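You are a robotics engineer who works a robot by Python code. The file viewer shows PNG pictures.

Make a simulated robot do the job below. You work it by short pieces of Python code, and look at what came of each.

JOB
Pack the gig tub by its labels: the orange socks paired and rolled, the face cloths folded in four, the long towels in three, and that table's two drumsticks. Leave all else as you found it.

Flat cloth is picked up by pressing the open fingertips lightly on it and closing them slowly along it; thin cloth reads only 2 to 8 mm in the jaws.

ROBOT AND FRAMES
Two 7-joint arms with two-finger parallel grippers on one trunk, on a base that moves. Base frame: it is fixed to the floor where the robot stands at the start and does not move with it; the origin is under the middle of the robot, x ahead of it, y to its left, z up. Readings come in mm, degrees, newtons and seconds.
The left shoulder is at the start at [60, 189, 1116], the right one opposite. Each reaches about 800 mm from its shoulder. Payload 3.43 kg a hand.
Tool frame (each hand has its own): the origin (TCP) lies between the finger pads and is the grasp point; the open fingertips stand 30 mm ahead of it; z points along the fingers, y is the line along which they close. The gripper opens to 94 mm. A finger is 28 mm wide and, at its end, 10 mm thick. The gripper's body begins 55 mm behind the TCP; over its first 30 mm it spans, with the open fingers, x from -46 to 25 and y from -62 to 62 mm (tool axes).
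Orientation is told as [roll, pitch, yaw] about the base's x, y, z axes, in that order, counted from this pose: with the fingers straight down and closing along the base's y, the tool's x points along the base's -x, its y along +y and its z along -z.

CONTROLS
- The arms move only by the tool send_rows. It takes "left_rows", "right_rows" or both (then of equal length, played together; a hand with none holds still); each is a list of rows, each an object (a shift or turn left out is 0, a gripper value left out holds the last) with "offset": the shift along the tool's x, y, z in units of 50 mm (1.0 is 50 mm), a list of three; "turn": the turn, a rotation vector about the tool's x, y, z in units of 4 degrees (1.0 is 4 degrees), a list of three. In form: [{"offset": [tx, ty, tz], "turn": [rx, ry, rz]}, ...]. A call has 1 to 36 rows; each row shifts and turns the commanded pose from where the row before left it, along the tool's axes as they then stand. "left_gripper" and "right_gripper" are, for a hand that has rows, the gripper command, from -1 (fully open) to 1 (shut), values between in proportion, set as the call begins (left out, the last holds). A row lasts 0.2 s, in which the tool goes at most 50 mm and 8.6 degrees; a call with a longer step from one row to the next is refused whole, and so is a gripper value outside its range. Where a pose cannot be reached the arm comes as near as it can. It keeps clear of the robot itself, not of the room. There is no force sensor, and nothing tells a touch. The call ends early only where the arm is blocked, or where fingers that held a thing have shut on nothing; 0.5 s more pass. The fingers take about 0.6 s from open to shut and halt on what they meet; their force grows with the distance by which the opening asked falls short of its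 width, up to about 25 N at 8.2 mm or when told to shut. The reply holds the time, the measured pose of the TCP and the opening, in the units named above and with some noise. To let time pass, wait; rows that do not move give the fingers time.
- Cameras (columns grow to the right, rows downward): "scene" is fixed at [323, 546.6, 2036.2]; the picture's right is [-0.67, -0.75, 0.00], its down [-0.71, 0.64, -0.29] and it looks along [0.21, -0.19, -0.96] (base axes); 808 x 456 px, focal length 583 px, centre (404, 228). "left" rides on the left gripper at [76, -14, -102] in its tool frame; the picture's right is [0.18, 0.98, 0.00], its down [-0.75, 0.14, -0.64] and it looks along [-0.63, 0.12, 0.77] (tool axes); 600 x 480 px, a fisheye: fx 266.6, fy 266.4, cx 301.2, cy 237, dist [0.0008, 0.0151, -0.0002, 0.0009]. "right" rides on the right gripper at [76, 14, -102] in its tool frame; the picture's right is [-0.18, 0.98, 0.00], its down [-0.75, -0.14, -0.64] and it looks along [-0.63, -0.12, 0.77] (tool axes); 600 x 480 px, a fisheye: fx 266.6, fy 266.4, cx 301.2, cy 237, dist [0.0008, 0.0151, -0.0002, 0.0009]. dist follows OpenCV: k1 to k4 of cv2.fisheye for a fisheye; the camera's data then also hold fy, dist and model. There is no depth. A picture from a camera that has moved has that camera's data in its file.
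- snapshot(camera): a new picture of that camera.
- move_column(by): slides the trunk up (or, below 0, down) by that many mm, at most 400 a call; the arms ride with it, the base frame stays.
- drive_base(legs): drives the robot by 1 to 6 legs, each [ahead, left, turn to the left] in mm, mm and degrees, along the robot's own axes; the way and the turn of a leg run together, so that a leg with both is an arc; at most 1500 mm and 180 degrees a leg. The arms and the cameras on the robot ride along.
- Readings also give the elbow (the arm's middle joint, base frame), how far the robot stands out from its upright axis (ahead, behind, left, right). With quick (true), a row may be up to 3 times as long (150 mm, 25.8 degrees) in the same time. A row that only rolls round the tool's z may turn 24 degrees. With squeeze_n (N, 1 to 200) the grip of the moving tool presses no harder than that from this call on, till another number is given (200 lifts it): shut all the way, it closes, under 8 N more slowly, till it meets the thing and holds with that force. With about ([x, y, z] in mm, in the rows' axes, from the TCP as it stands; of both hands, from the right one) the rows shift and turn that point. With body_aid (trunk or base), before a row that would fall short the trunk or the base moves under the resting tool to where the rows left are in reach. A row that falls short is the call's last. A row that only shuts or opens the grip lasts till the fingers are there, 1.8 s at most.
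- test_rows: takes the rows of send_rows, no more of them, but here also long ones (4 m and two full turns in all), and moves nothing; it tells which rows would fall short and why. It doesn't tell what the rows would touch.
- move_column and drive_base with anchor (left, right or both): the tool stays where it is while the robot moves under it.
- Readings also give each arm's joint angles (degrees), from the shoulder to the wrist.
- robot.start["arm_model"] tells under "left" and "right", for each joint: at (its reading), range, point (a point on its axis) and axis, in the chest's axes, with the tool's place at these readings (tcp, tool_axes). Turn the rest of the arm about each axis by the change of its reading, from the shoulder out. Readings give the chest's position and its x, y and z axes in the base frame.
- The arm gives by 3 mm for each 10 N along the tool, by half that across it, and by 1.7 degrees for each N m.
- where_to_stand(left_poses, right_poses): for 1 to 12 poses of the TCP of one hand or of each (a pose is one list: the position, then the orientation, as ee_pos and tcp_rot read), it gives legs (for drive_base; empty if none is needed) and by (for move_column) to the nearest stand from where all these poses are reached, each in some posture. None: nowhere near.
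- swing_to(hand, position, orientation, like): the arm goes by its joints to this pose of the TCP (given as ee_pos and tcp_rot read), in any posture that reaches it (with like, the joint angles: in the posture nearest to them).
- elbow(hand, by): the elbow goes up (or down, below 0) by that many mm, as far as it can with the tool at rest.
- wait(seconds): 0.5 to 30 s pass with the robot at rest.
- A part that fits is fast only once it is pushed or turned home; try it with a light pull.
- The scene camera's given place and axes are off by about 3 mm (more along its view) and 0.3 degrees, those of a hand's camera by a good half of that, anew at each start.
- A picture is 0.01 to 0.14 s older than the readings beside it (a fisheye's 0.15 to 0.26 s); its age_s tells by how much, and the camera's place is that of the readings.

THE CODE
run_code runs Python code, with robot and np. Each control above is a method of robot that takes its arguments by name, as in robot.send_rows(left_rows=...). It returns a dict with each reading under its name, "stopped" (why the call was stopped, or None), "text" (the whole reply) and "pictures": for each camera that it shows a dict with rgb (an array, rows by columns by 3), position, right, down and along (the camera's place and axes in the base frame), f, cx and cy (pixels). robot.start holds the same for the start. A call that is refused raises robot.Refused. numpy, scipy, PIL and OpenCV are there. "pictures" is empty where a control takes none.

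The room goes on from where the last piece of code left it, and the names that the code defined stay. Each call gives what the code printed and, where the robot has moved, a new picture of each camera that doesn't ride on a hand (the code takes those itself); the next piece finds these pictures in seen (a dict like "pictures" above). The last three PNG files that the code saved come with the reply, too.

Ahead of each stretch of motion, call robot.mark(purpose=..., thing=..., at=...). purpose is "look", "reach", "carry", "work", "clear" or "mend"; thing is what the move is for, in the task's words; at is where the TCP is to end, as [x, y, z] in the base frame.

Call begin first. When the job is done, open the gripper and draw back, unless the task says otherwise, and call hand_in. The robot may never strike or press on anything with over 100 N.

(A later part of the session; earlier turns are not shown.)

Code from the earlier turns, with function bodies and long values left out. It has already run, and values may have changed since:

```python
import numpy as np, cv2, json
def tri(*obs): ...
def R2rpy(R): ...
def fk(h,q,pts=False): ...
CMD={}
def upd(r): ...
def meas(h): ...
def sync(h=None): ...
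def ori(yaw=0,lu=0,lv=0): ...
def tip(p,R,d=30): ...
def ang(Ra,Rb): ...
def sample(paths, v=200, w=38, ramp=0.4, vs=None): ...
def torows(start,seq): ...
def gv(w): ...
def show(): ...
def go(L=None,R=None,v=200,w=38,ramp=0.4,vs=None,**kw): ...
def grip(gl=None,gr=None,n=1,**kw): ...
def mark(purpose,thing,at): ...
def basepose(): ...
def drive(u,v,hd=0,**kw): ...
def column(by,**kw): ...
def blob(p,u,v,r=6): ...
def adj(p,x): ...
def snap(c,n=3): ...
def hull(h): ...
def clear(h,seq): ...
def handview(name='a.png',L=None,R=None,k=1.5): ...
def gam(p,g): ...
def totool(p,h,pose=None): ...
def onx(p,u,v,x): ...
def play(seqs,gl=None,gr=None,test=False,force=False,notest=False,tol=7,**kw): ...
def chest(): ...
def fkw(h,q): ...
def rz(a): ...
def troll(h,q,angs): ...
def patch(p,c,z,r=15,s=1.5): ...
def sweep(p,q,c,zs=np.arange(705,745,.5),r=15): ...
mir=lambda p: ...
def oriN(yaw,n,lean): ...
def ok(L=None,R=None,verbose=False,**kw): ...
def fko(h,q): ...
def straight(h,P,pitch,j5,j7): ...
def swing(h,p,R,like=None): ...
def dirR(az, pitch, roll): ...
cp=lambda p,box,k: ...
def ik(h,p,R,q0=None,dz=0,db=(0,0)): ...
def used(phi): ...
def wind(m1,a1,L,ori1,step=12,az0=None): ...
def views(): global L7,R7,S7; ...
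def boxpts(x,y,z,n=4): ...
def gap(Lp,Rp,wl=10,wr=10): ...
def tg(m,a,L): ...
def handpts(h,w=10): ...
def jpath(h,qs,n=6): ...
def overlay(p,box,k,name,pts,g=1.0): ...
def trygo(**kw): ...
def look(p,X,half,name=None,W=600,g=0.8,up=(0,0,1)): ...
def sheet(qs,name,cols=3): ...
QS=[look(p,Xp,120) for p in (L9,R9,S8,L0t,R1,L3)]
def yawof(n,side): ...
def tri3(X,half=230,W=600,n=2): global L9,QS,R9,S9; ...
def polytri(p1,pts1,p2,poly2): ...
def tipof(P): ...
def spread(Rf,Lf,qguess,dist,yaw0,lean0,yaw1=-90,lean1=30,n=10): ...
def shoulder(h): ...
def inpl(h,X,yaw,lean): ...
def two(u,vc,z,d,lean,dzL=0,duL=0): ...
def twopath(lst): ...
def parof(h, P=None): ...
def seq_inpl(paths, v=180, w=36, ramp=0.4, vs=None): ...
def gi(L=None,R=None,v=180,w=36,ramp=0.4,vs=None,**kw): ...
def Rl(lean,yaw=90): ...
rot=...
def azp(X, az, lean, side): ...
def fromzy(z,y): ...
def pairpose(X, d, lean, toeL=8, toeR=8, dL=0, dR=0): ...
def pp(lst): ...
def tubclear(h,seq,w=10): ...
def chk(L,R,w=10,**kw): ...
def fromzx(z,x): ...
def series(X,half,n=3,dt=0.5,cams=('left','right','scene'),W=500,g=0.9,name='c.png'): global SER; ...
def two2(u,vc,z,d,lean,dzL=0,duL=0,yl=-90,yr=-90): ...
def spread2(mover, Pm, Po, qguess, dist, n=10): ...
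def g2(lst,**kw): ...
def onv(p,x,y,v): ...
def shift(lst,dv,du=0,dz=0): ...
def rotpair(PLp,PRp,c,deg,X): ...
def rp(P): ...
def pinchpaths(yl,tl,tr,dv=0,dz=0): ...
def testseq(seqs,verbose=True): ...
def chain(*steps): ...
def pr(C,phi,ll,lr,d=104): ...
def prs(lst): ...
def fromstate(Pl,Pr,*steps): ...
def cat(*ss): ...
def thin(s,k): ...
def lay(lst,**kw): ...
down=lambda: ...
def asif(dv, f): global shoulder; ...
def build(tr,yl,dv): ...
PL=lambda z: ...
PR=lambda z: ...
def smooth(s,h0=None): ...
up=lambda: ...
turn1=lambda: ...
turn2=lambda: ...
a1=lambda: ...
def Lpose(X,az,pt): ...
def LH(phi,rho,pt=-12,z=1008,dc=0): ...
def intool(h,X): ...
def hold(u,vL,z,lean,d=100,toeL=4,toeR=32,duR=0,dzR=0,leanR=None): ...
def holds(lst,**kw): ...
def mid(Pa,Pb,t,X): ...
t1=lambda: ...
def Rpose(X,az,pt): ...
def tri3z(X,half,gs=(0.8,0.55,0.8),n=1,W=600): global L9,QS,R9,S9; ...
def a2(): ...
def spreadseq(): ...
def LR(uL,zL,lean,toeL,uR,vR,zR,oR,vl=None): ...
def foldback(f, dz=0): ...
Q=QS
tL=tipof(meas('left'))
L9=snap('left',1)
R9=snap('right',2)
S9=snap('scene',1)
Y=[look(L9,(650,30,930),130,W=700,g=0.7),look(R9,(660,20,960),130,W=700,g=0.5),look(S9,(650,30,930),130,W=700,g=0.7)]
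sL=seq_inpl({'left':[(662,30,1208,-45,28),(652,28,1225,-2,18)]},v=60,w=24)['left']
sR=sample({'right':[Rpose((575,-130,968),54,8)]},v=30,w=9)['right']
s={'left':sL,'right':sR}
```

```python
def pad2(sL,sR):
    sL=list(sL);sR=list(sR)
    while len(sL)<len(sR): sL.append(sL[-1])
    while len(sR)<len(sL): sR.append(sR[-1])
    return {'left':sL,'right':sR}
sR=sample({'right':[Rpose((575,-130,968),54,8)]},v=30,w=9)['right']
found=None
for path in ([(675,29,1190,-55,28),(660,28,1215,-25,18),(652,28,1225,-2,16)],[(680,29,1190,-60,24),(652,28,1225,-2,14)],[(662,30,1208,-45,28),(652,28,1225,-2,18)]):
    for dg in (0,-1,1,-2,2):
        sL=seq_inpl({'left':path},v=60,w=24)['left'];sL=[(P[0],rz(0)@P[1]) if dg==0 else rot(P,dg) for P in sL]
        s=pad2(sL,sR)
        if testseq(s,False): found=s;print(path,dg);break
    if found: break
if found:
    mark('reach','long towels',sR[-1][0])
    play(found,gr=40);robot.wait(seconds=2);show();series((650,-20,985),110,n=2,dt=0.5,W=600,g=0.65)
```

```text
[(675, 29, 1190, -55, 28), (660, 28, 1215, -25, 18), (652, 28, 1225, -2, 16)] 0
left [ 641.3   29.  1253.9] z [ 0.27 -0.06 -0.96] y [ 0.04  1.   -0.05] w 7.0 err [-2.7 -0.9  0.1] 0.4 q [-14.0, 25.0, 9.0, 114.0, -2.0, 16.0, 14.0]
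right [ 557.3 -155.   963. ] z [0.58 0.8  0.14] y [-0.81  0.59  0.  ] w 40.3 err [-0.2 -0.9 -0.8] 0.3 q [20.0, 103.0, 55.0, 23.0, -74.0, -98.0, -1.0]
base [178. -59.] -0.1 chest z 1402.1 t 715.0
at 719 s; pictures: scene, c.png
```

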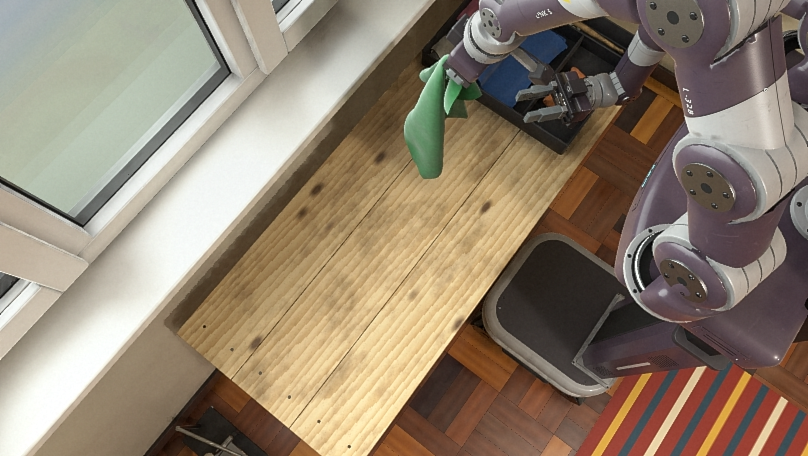

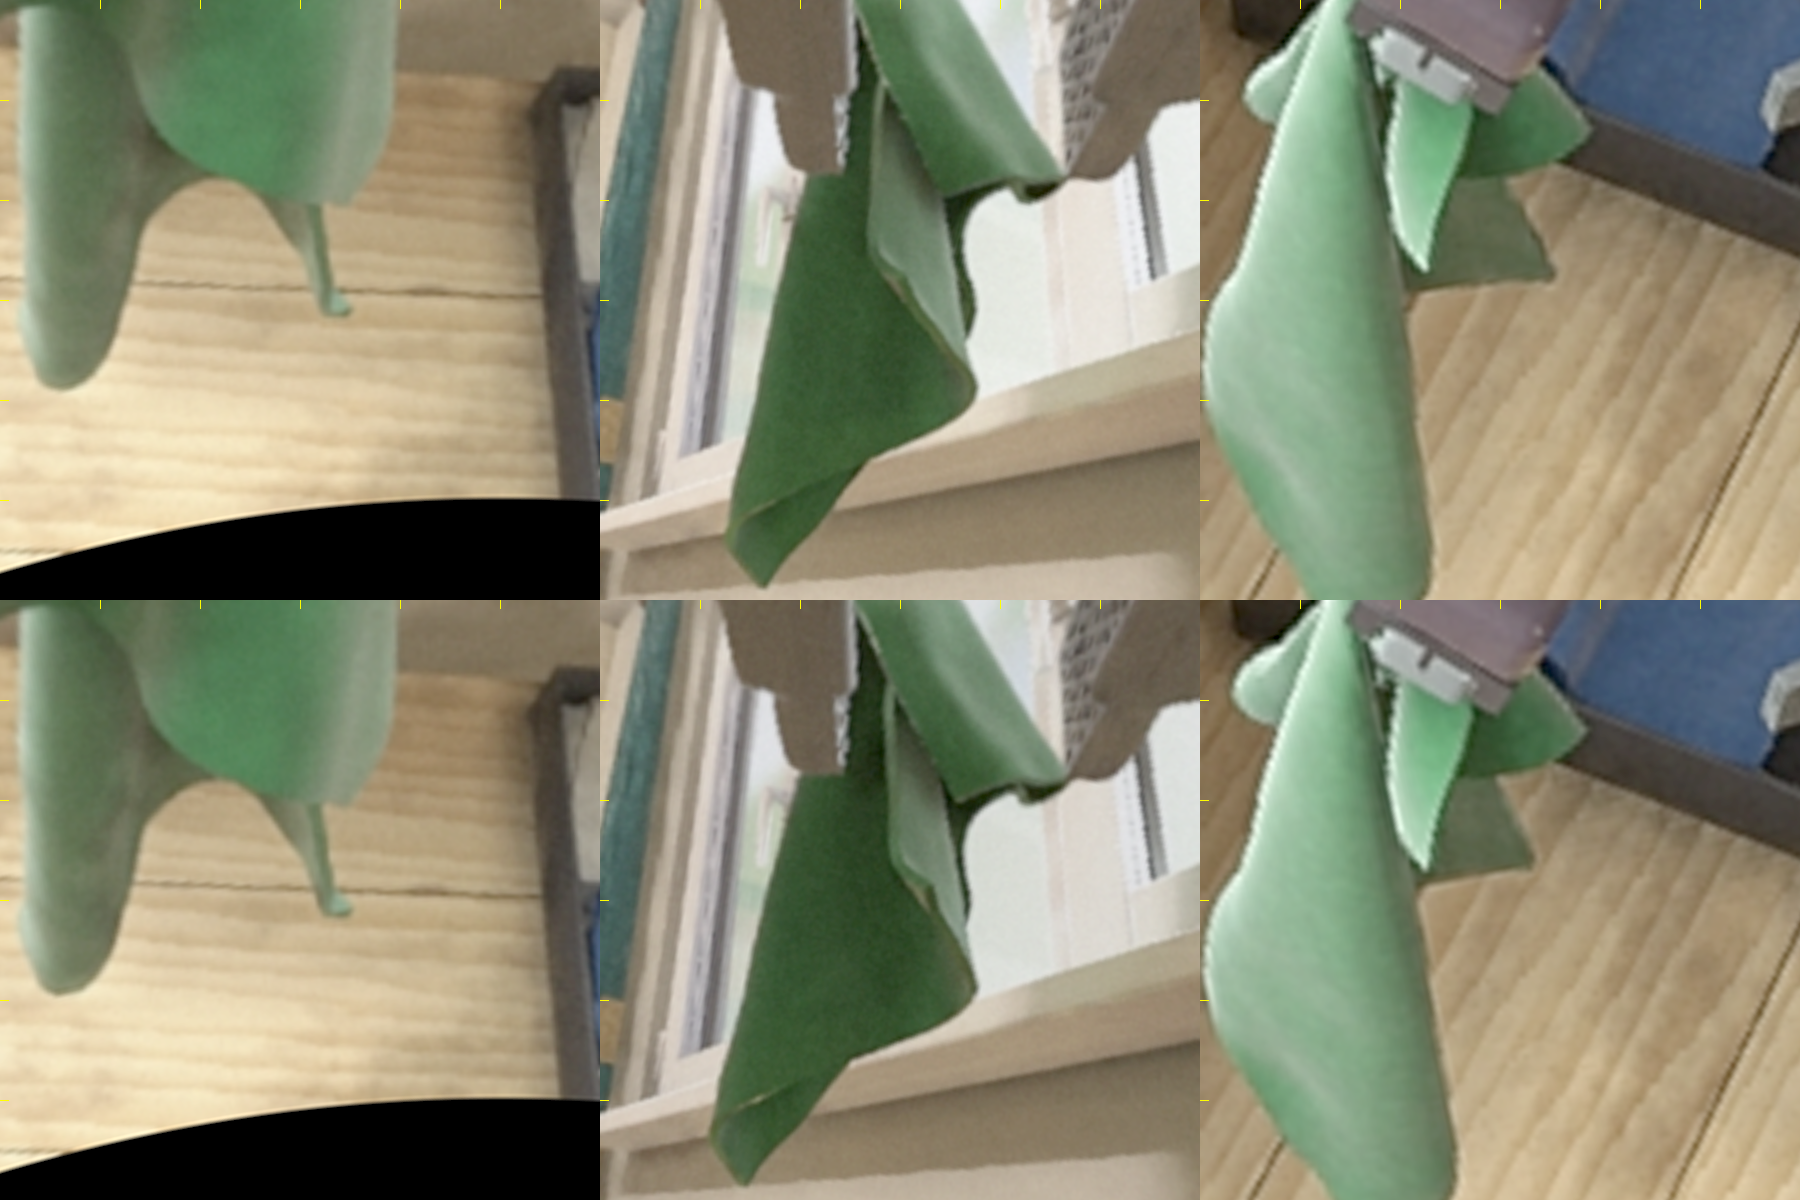

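```python
for Q,a,b,c in ((SER[0],(335,312),(285,272),(355,278)),(SER[1],(335,312),(305,274),(335,264))):
    print(tri((Q[0],*a),(Q[1],*b),(Q[2],*c)),tri((Q[1],*b),(Q[2],*c)))
Q=SER[0]
Eb=polytri(Q[2],[(330,279),(300,280),(260,285),(220,291)],Q[1],[(285,272),(310,305),(345,345),(370,375),(377,395)])
Et=polytri(Q[2],[(345,250),(325,215),(305,182)],Q[1],[(285,272),(272,245),(275,180),(278,120),(283,90)])
L9=snap('left',1);R9=snap('right',1);S9=snap('scene',1)
X=Eb[0];Y=[look(L9,X,40,W=600,g=0.7),look(R9,X,40,W=600,g=0.5),look(S9,X,40,W=600,g=0.7)];sheet(Y,'c.png')
```

```text
(array([638. , -31.5, 991. ]), [5.8, 3.7, 4.4]) (array([634. , -34.3, 987.2]), [1.6, 1.6])
(array([643.4, -33.3, 990.2]), [1.5, 1.9, 2.8]) (array([642.5, -35.2, 988.8]), [2.1, 2.1])
(330, 279) (array([648.6, -43.6, 962.2]), [0.0, 0.0]) [341. 340.]
(300, 280) (array([659.7, -40.8, 957. ]), [0.0, 0.0]) [360. 363.]
(260, 285) (array([672.1, -31.8, 958.3]), [0.1, 0.1]) [369. 373.]
(220, 291) (array([683.4, -20.9, 962.9]), [0.3, 0.3]) [370. 375.]
(345, 250) (array([ 634.5,  -24.6, 1028.1]), [0.0, 0.0]) [275. 180.]
(325, 215) (array([ 639.8,  -18.7, 1059.1]), [0.1, 0.1]) [278. 125.]
(305, 182) (array([ 645.8,  -15. , 1082.1]), [0.9, 0.9]) [283.  90.]
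at 719 s; pictures: c.png
```

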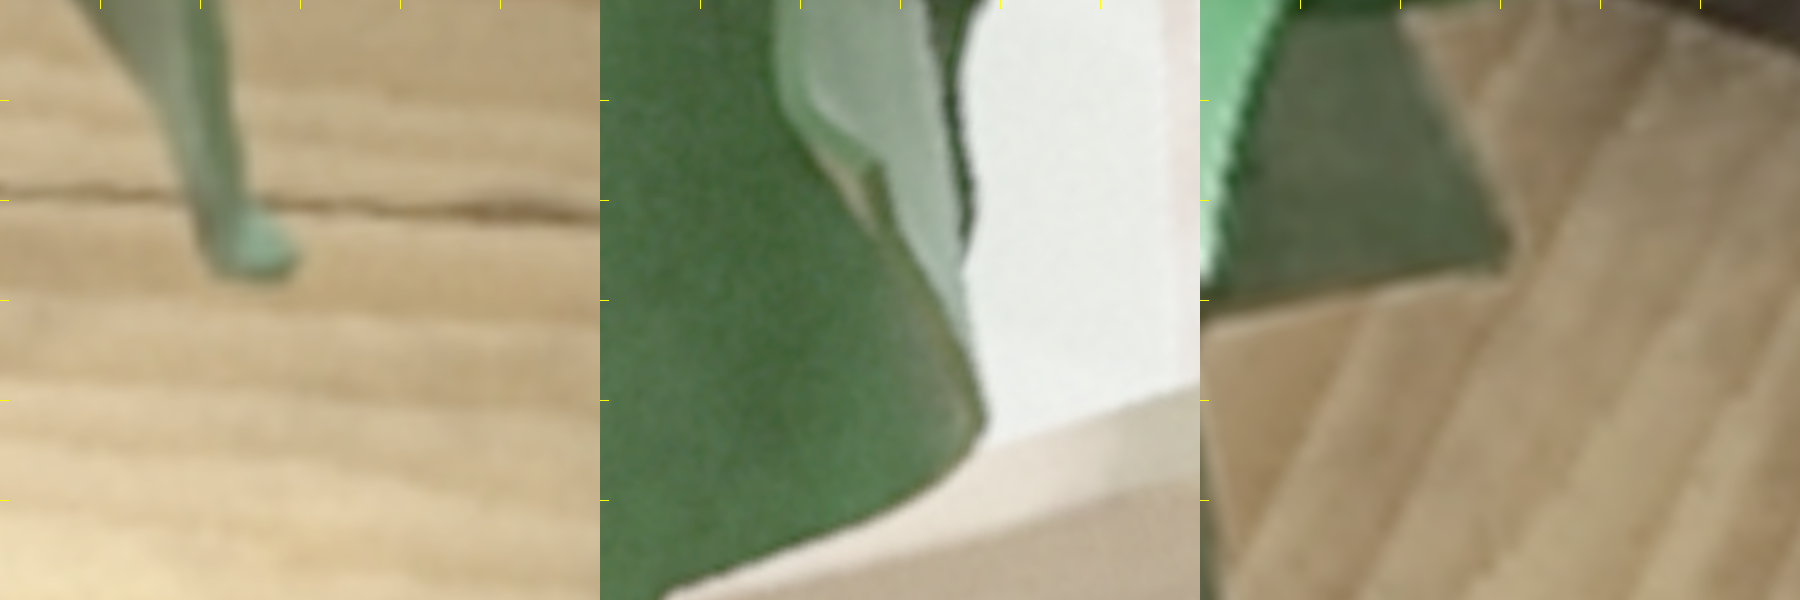

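```python
az,pt=50,14
d=Rpose((0,0,0),az,pt)[1][:,2];G=np.array([660,-17,1000.])
Rw=[Rpose(G-d*48,az,pt),Rpose(G,az,pt)]
print(ik('right',*Rw[-1]))
if ok(None,Rw,verbose=True):
    mark('reach','long towels',Rw[1][0])
    go(None,[Rw[0]],v=90,w=25,gr=40);show();series((643,-33,990),45,n=2,dt=0.5,W=450,g=0.6)
```

```text
(array([-11., 105.,  45.,  20., -38., -96.,   6.]), 0.0)
left [ 641.3   29.5 1253.8] z [ 0.27 -0.06 -0.96] y [ 0.04  1.   -0.05] w 7.0 err [-2.7 -0.5 -0. ] 0.4 q [-14.0, 25.0, 9.0, 114.0, -2.0, 16.0, 14.0]
right [610.8 -75.2 980.9] z [0.62 0.74 0.24] y [-0.77  0.64  0.  ] w 40.3 err [-0.5 -0.2 -0.2] 0.2 q [-4.0, 107.0, 48.0, 21.0, -45.0, -101.0, 4.0]
base [178. -59.] -0.1 chest z 1402.1 t 721.3
at 722 s; pictures: scene, c.png
```

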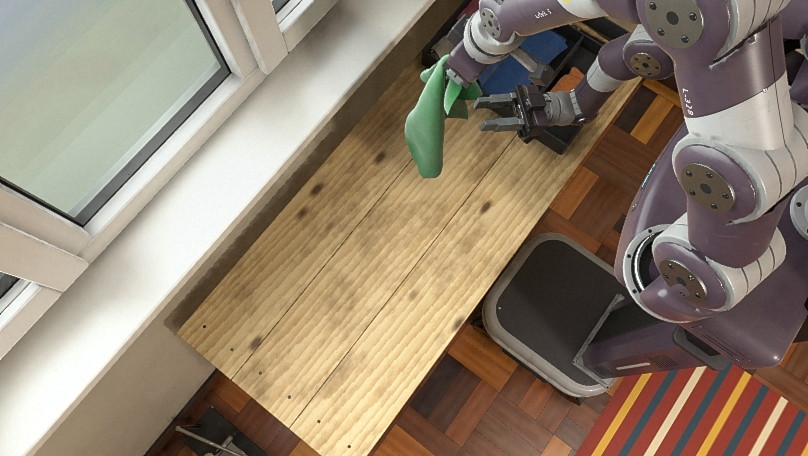

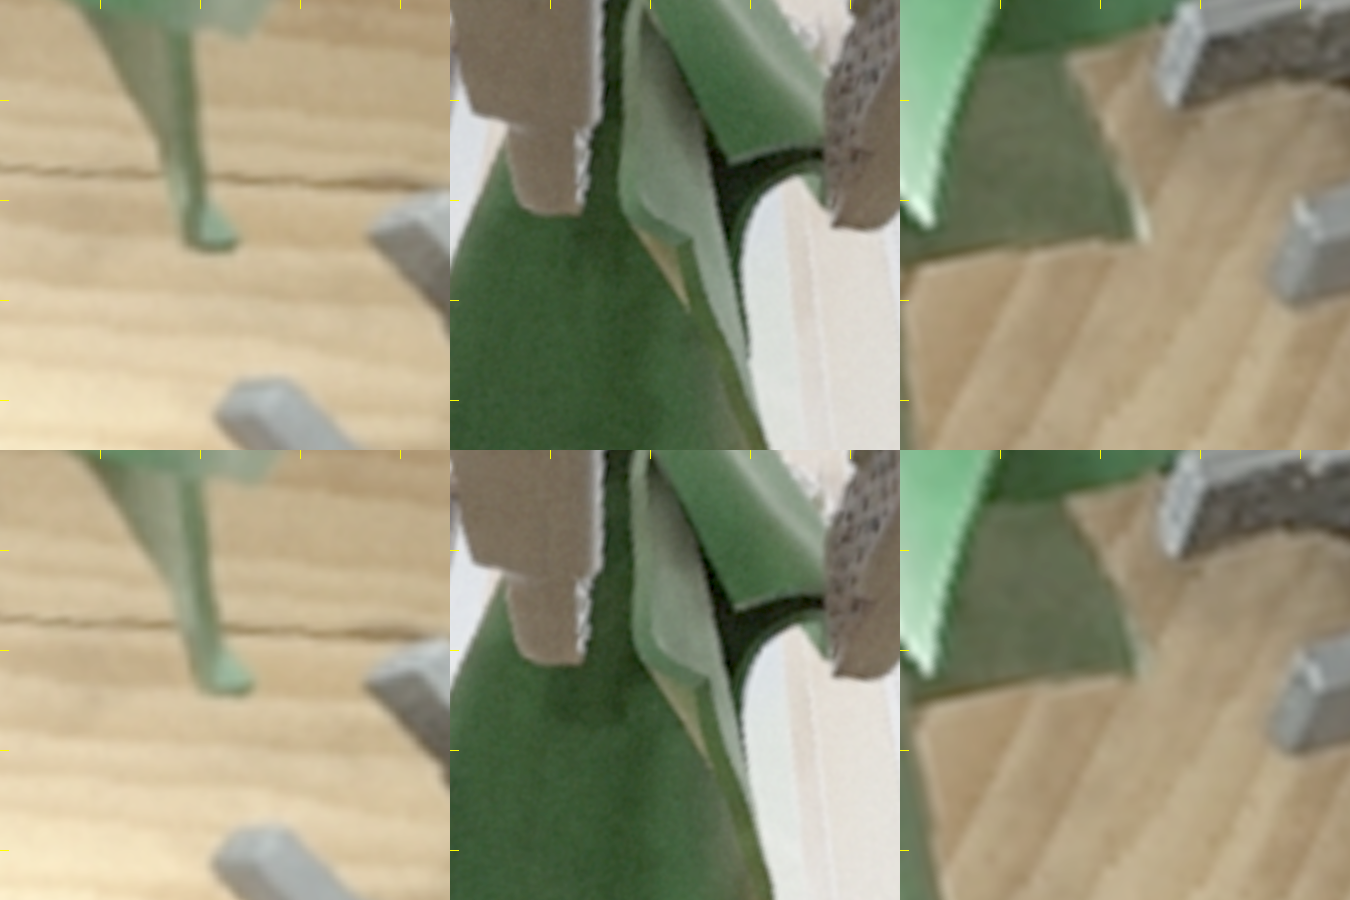

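```python
cs=[tri((Q[0],*a),(Q[1],*b),(Q[2],*c)) for Q,a,b,c in ((SER[0],(237,243),(237,240),(245,240)),(SER[1],(252,237),(252,232),(238,226)))];print(cs)
ct=np.mean([intool('right',c[0]) for c in cs],0);print(ct)
p,Rm=CMD['right'];off=np.array([ct[0]-5,ct[1]+1,ct[2]-3]);print(off)
P=(p+Rm@off,Rm)
go(None,[P],v=45);tri3z((648,-28,992),45,gs=(0.7,0.55,0.7));show()
```

```text
[(array([640.9, -36.8, 982.1]), [0.7, 1.3, 1.7]), (array([642.6, -39.2, 983.3]), [0.5, 1.5, 1.9])]
[ 9.85  0.2  47.4 ]
[ 4.85  1.2  44.4 ]
left [ 641.3   29.6 1253.8] z [ 0.27 -0.06 -0.96] y [ 0.04  1.   -0.05] w 7.0 err [-2.7 -0.4 -0. ] 0.4 q [-14.0, 25.0, 9.0, 114.0, -2.0, 16.0, 14.0]
right [638.7 -40.5 987.1] z [0.62 0.74 0.24] y [-0.77  0.64  0.  ] w 40.3 err [-0.2 -0.2 -0.1] 0.1 q [-11.0, 107.0, 43.0, 20.0, -38.0, -96.0, 6.0]
base [178. -59.] -0.1 chest z 1402.1 t 723.8
at 724 s; pictures: scene, b.png
```

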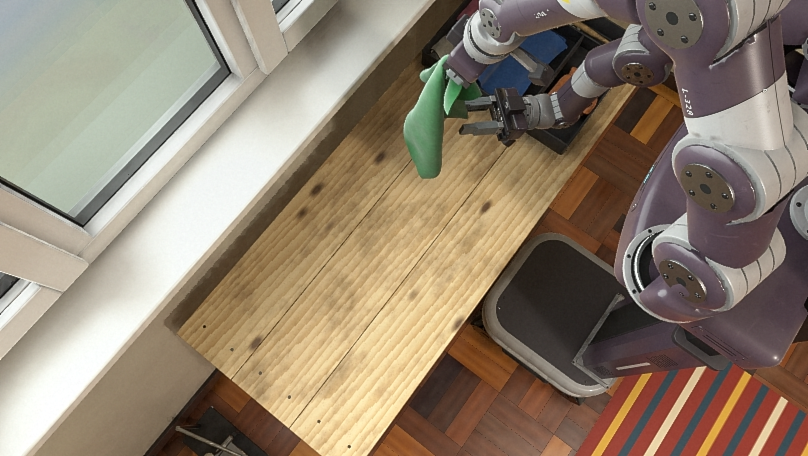

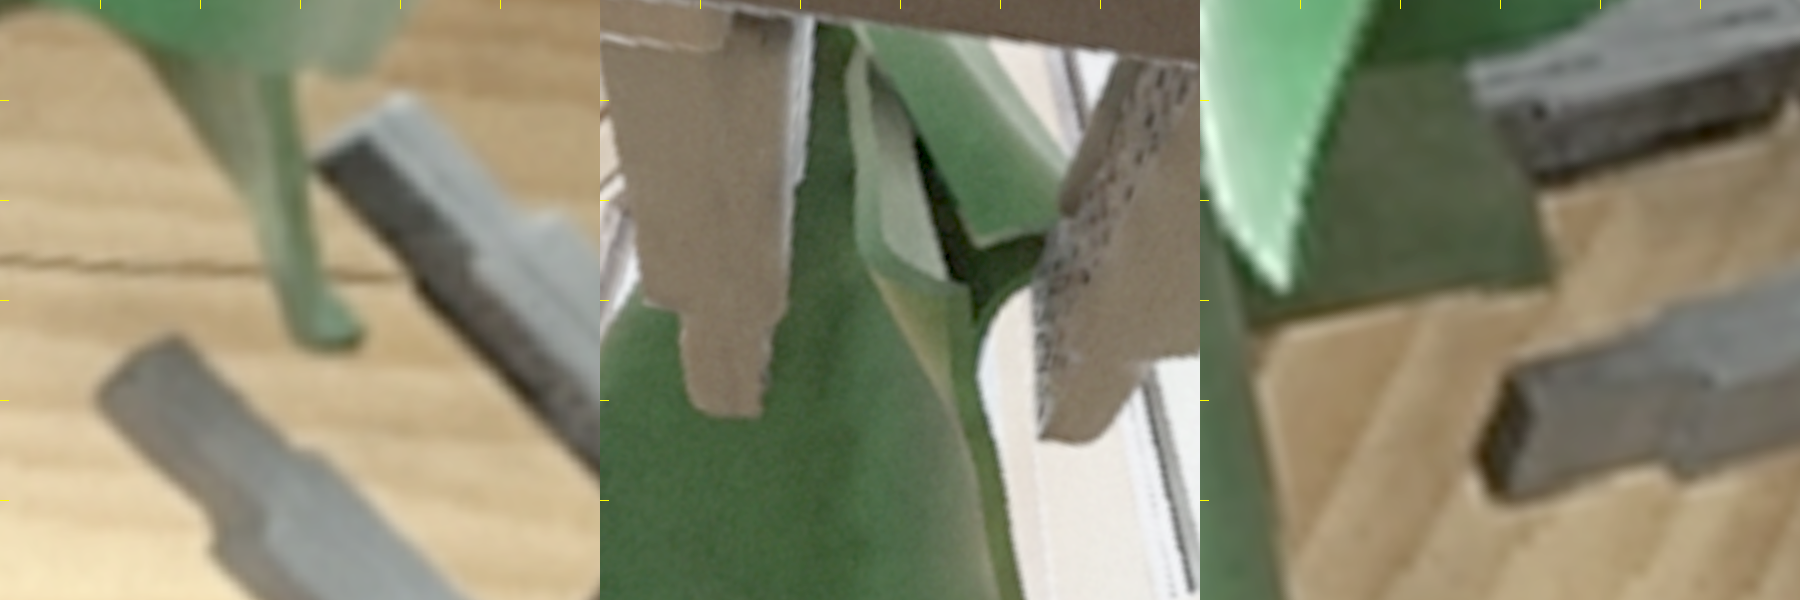

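```python
grip(gr=0,squeeze_n=25);show();tri3z((648,-28,992),45,gs=(0.7,0.55,0.7))
PRh=inpl('right',(668,-110,1205),25,48)
m=mid(CMD['right'],PRh,0.5,(660,-75,1105))
PLh=inpl('left',(650,62,1220),-8,17)
def b1():
    sR=sample({'right':[m,PRh]},v=110,w=32)['right'];sL=sample({'left':[PLh]},v=25)['left'];return pad2(sL,sR)
def b2():
    sR=seq_inpl({'right':[(672,-105,1222,10,38),(690,-40,1240,-45,16)]},v=60,w=22)['right']
    sL1=seq_inpl({'left':[(640,120,1190,-30,26),(615,170,1130,-55,48)]},v=140,w=34,ramp=0.2)['left']
    save=CMD['left'];CMD['left']=sL1[-1]
    sL2=sample({'left':[Lpose((585,140,1080),-35,-28),Lpose((565,95,1050),-58,-12)]},v=100,w=30,ramp=0.2)['left'];CMD['left']=save
    s=pad2(sL1+sL2,sR);return {h:[CMD[h]]*2+s[h] for h in s}
s1=chain(b1);s12=chain(b1,b2)
print([gap(a,b,40,10) for a,b in zip(s12['left'],s12['right'])][::2]);testseq(s1);testseq(s12)
```

```text
left [ 641.2   29.6 1253.8] z [ 0.27 -0.06 -0.96] y [ 0.04  1.   -0.05] w 7.0 err [-2.8 -0.3 -0. ] 0.4 q [-14.0, 25.0, 9.0, 114.0, -2.0, 16.0, 14.0]
right [638.4 -40.2 987.1] z [0.62 0.74 0.24] y [-0.77  0.64  0.  ] w 3.1 err [-0.5  0.1 -0.1] 0.2 q [-11.0, 107.0, 43.0, 20.0, -38.0, -97.0, 6.0]
base [178. -59.] -0.1 chest z 1402.1 t 724.4
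[211, 182, 154, 134, 122, 103, 79, 77, 83, 103, 132, 156, 184, 186, 193, 205, 218, 229, 233, 238, 240]
14 1 every row is in reach
41 2 every row is in reach
at 725 s; pictures: scene, b.png
```

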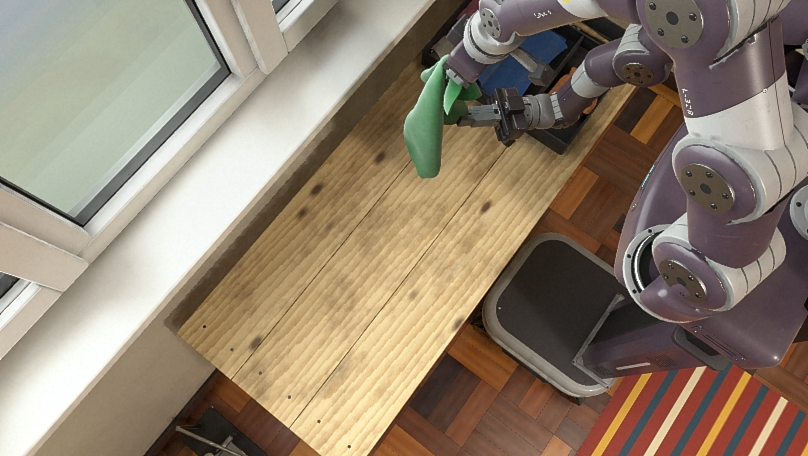

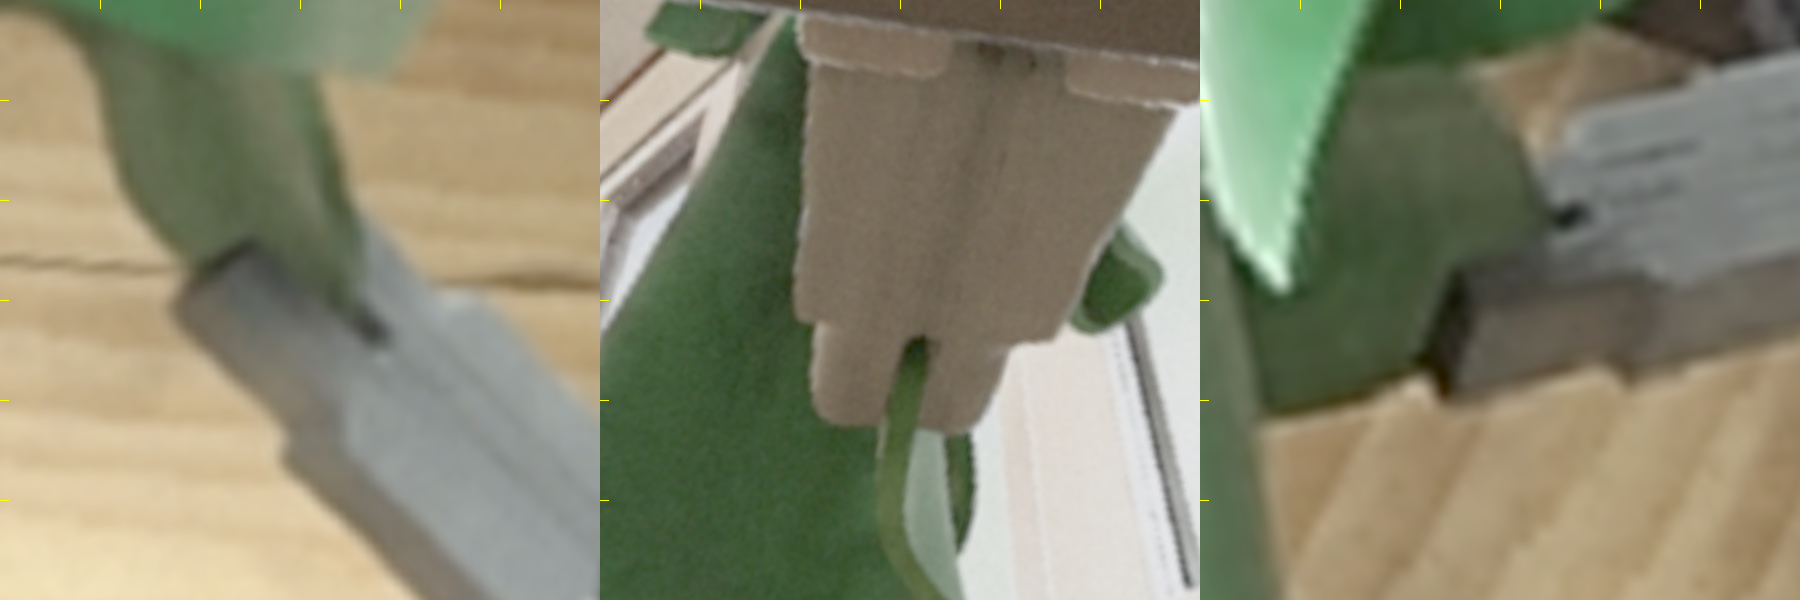

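```python
mark('carry','long towels',PRh[0])
play(s1)
s2=chain(b2)
if testseq(s2):
    mark('reach','long towels',(550,120,1056))
    play(s2,gl=40);robot.wait(seconds=2);show();tri3z((680,-35,1020),200,gs=(0.7,0.7,0.8));handview('a.png',L9,R9)
```

```text
27 1 every row is in reach
left [ 548.9  119.  1055.4] z [ 0.52 -0.83 -0.21] y [ 0.85  0.53 -0.  ] w 40.0 err [-0.5 -0.9 -0.8] 0.1 q [37.0, 72.0, 36.0, 86.0, -92.0, -77.0, -15.0]
right [ 682.2  -43.  1268.5] z [ 0.25  0.11 -0.96] y [0.67 0.69 0.26] w 3.0 err [-0.2  0.4 -0.3] 0.1 q [-24.0, 27.0, 20.0, 87.0, -0.0, 30.0, 70.0]
base [178. -59.] -0.1 chest z 1402.0 t 737.0
at 742 s; pictures: scene, b.png, a.png
```

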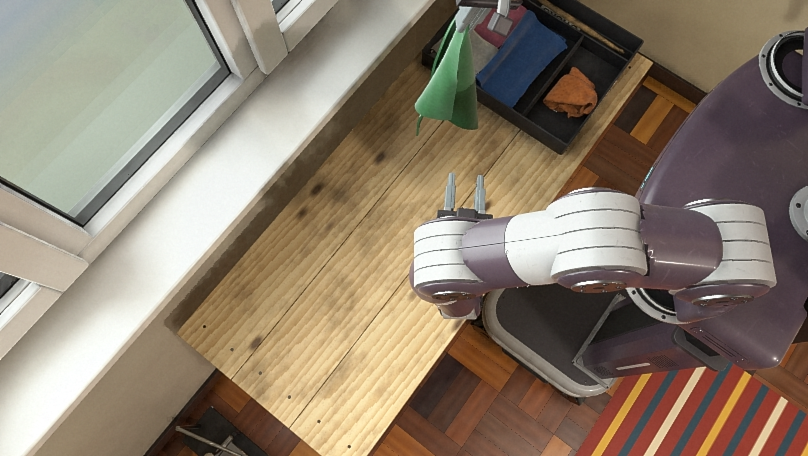

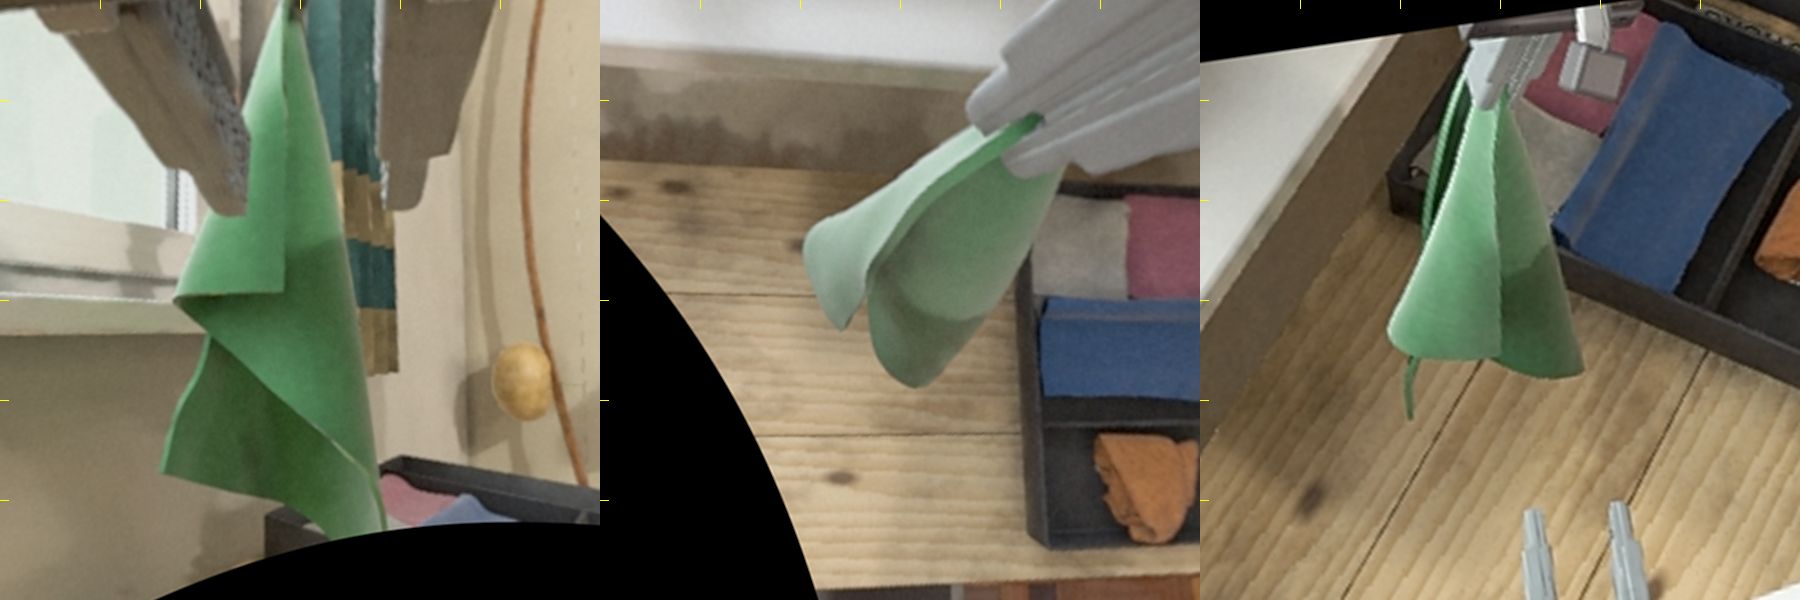

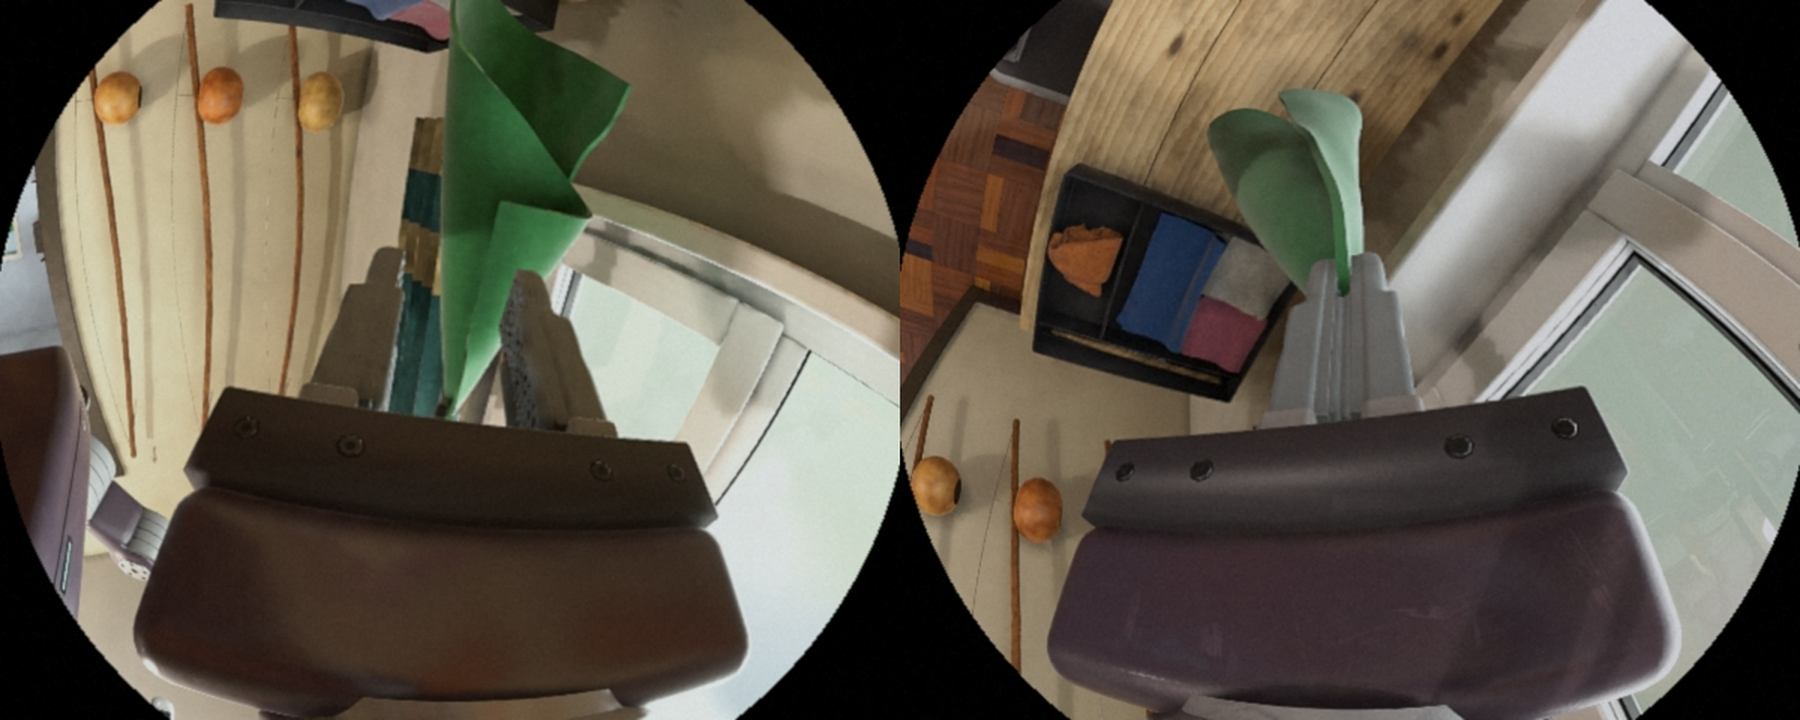

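```python
Q=QS;tR=tipof(meas('right'));print(tR.round())
c2=tri((Q[0],283,292),(Q[1],245,330),(Q[2],300,358));print('c2',c2,np.linalg.norm(c2[0]-tR))
c1=tri((Q[0],162,472),(Q[2],210,420));print('c1',c1,np.linalg.norm(c1[0]-tR))
Eb=polytri(Q[2],[(280,359),(255,359),(230,358),(205,352),(190,335)],Q[0],[(283,292),(240,294),(200,296),(175,298)])
Et=polytri(Q[2],[(300,320),(298,280)],Q[0],[(283,292),(284,240),(285,180),(284,100)])
```

```text
[ 690.  -40. 1240.]
c2 (array([ 659.8,    3. , 1021.7]), [1.2, 2.1, 1.4]) 224.12669260825842
c1 (array([721.4,  34.7, 917.2]), [6.1, 6.1]) 332.43246759416314
(280, 359) (array([ 671. ,   11.2, 1021.8]), [0.0, 0.0]) [261. 293.]
(255, 359) (array([ 685.6,   18.4, 1021.3]), [0.1, 0.1]) [235. 294.]
(230, 358) (array([ 700.6,   25. , 1020.9]), [0.0, 0.0]) [209. 296.]
(205, 352) (array([ 717.5,   28.4, 1020.5]), [0.0, 0.0]) [187. 297.]
(190, 335) (array([ 732.1,   22.1, 1021. ]), [0.1, 0.1]) [181. 297.]
(300, 320) (array([ 661.2,    1.8, 1067.6]), [0.0, 0.0]) [284. 215.]
(298, 280) (array([ 664.6,   -2.1, 1109.2]), [0.0, 0.0]) [285. 149.]
at 742 s; pictures: none, as the robot has not moved
```

```python
import inspect
show()
```

```text
left [ 548.9  119.  1055.4] z [ 0.52 -0.83 -0.21] y [ 0.85  0.53 -0.  ] w 40.0 err [-0.5 -0.9 -0.8] 0.1 q [37.0, 72.0, 36.0, 86.0, -92.0, -77.0, -15.0]
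right [ 682.2  -43.  1268.5] z [ 0.25  0.11 -0.96] y [0.67 0.69 0.26] w 3.0 err [-0.2  0.4 -0.3] 0.1 q [-24.0, 27.0, 20.0, 87.0, -0.0, 30.0, 70.0]
base [178. -59.] -0.1 chest z 1402.0 t 737.0
at 742 s; pictures: none, as the robot has not moved
```

```python
tri3z((690,0,1060),230,n=2)
```

```text
at 742 s; pictures: b.png
```

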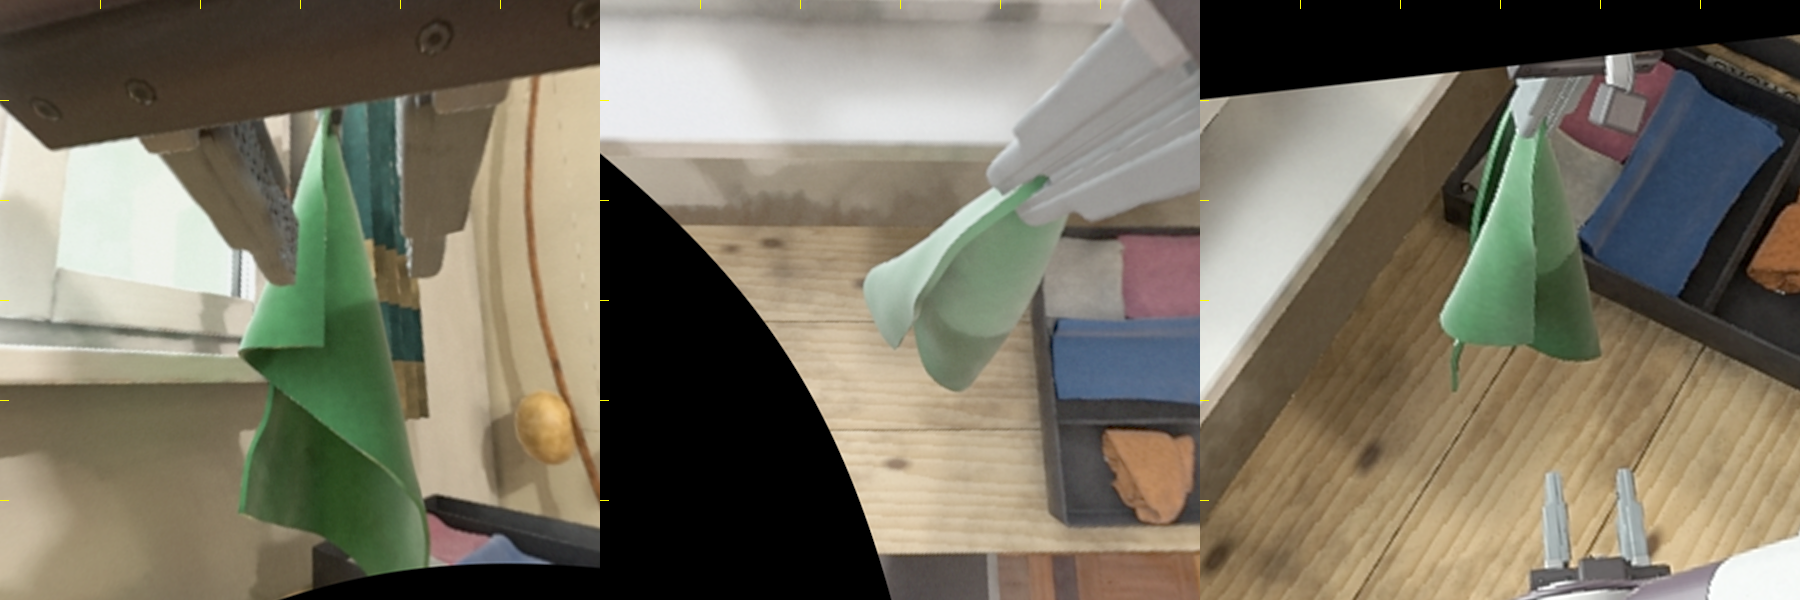

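```python
print(parof('right'))
sq=seq_inpl({'right':[(672,-45,1240,-130,16)]},v=120,w=34)
print(testseq(sq))
mark('work','long towels',(672,-45,1268))
play(sq);show()
robot.wait(seconds=1.0)
tri3z((690,-20,1060),230,n=2)
```

```text
[ 690.          -40.         1240.          -45.00435339   15.99997076]
15 1 every row is in reach
True
left [ 548.1  119.2 1055.5] z [ 0.52 -0.83 -0.21] y [ 0.85  0.53 -0.  ] w 40.0 err [-1.3 -0.7 -0.7] 0.1 q [37.0, 72.0, 36.0, 86.0, -92.0, -77.0, -15.0]
right [ 664.2  -48.7 1269.1] z [ 0.25  0.11 -0.96] y [ 0.75 -0.65  0.12] w 3.0 err [-0.2 -0.3  0.3] 0.1 q [-25.0, 23.0, 22.0, 91.0, -0.0, 28.0, 155.0]
base [178. -59.] -0.1 chest z 1402.0 t 745.6
at 750 s; pictures: scene, b.png
```

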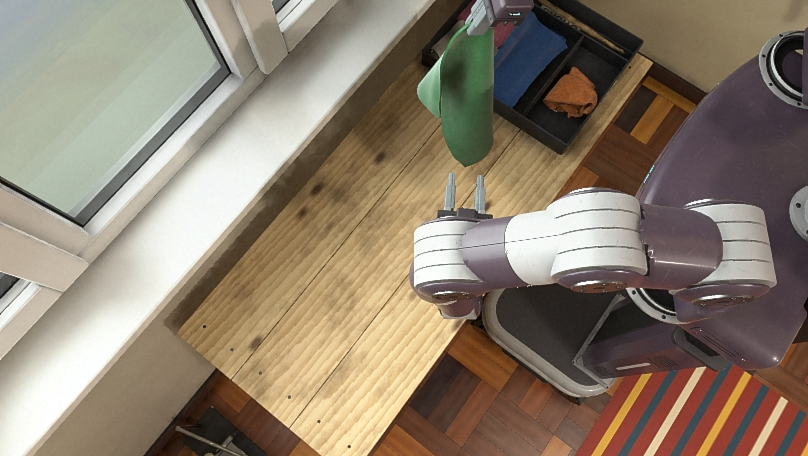

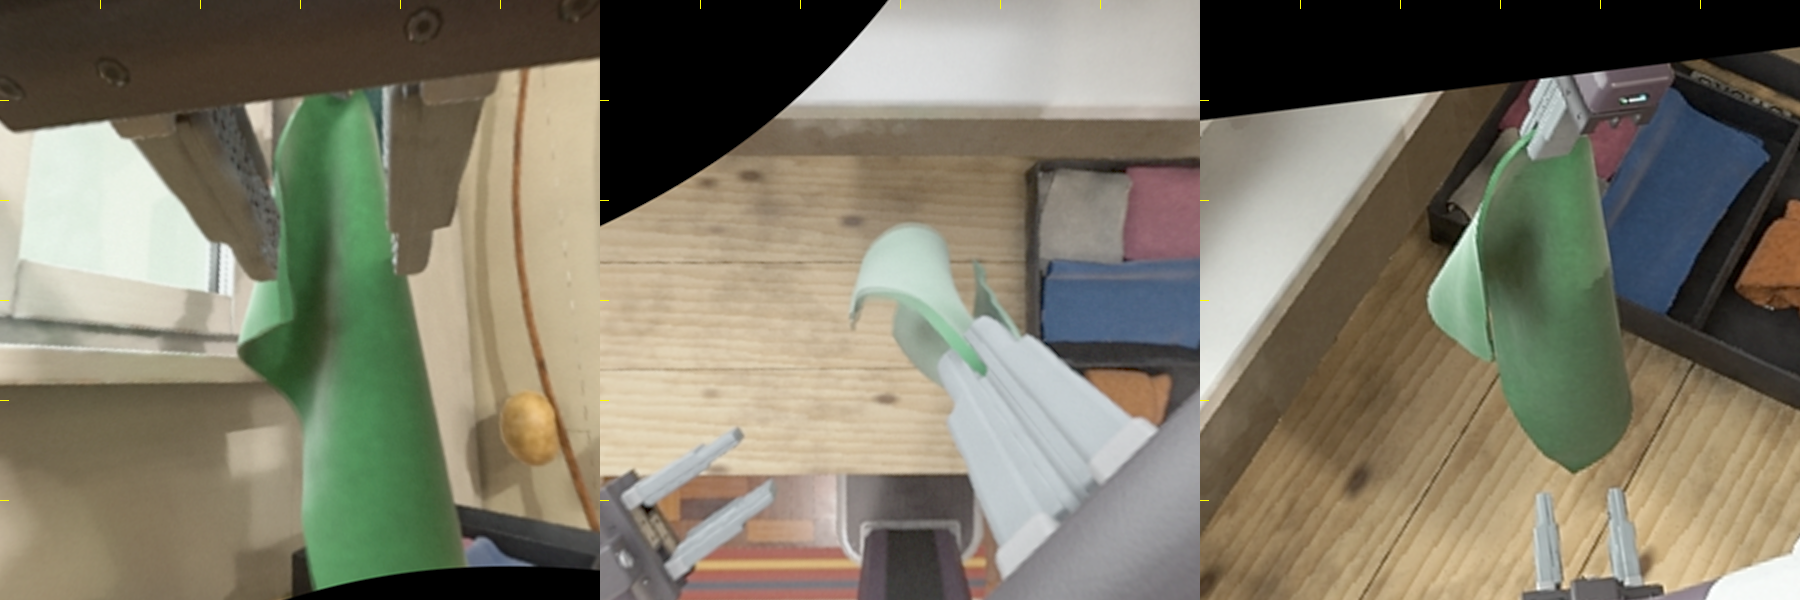

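```python
robot.wait(seconds=1.5)
series((705,5,1030),90,n=2,dt=0.5)
tri3z((705,5,1030),90,n=3)
```

```text
at 755 s; pictures: scene, c.png, b.png
```

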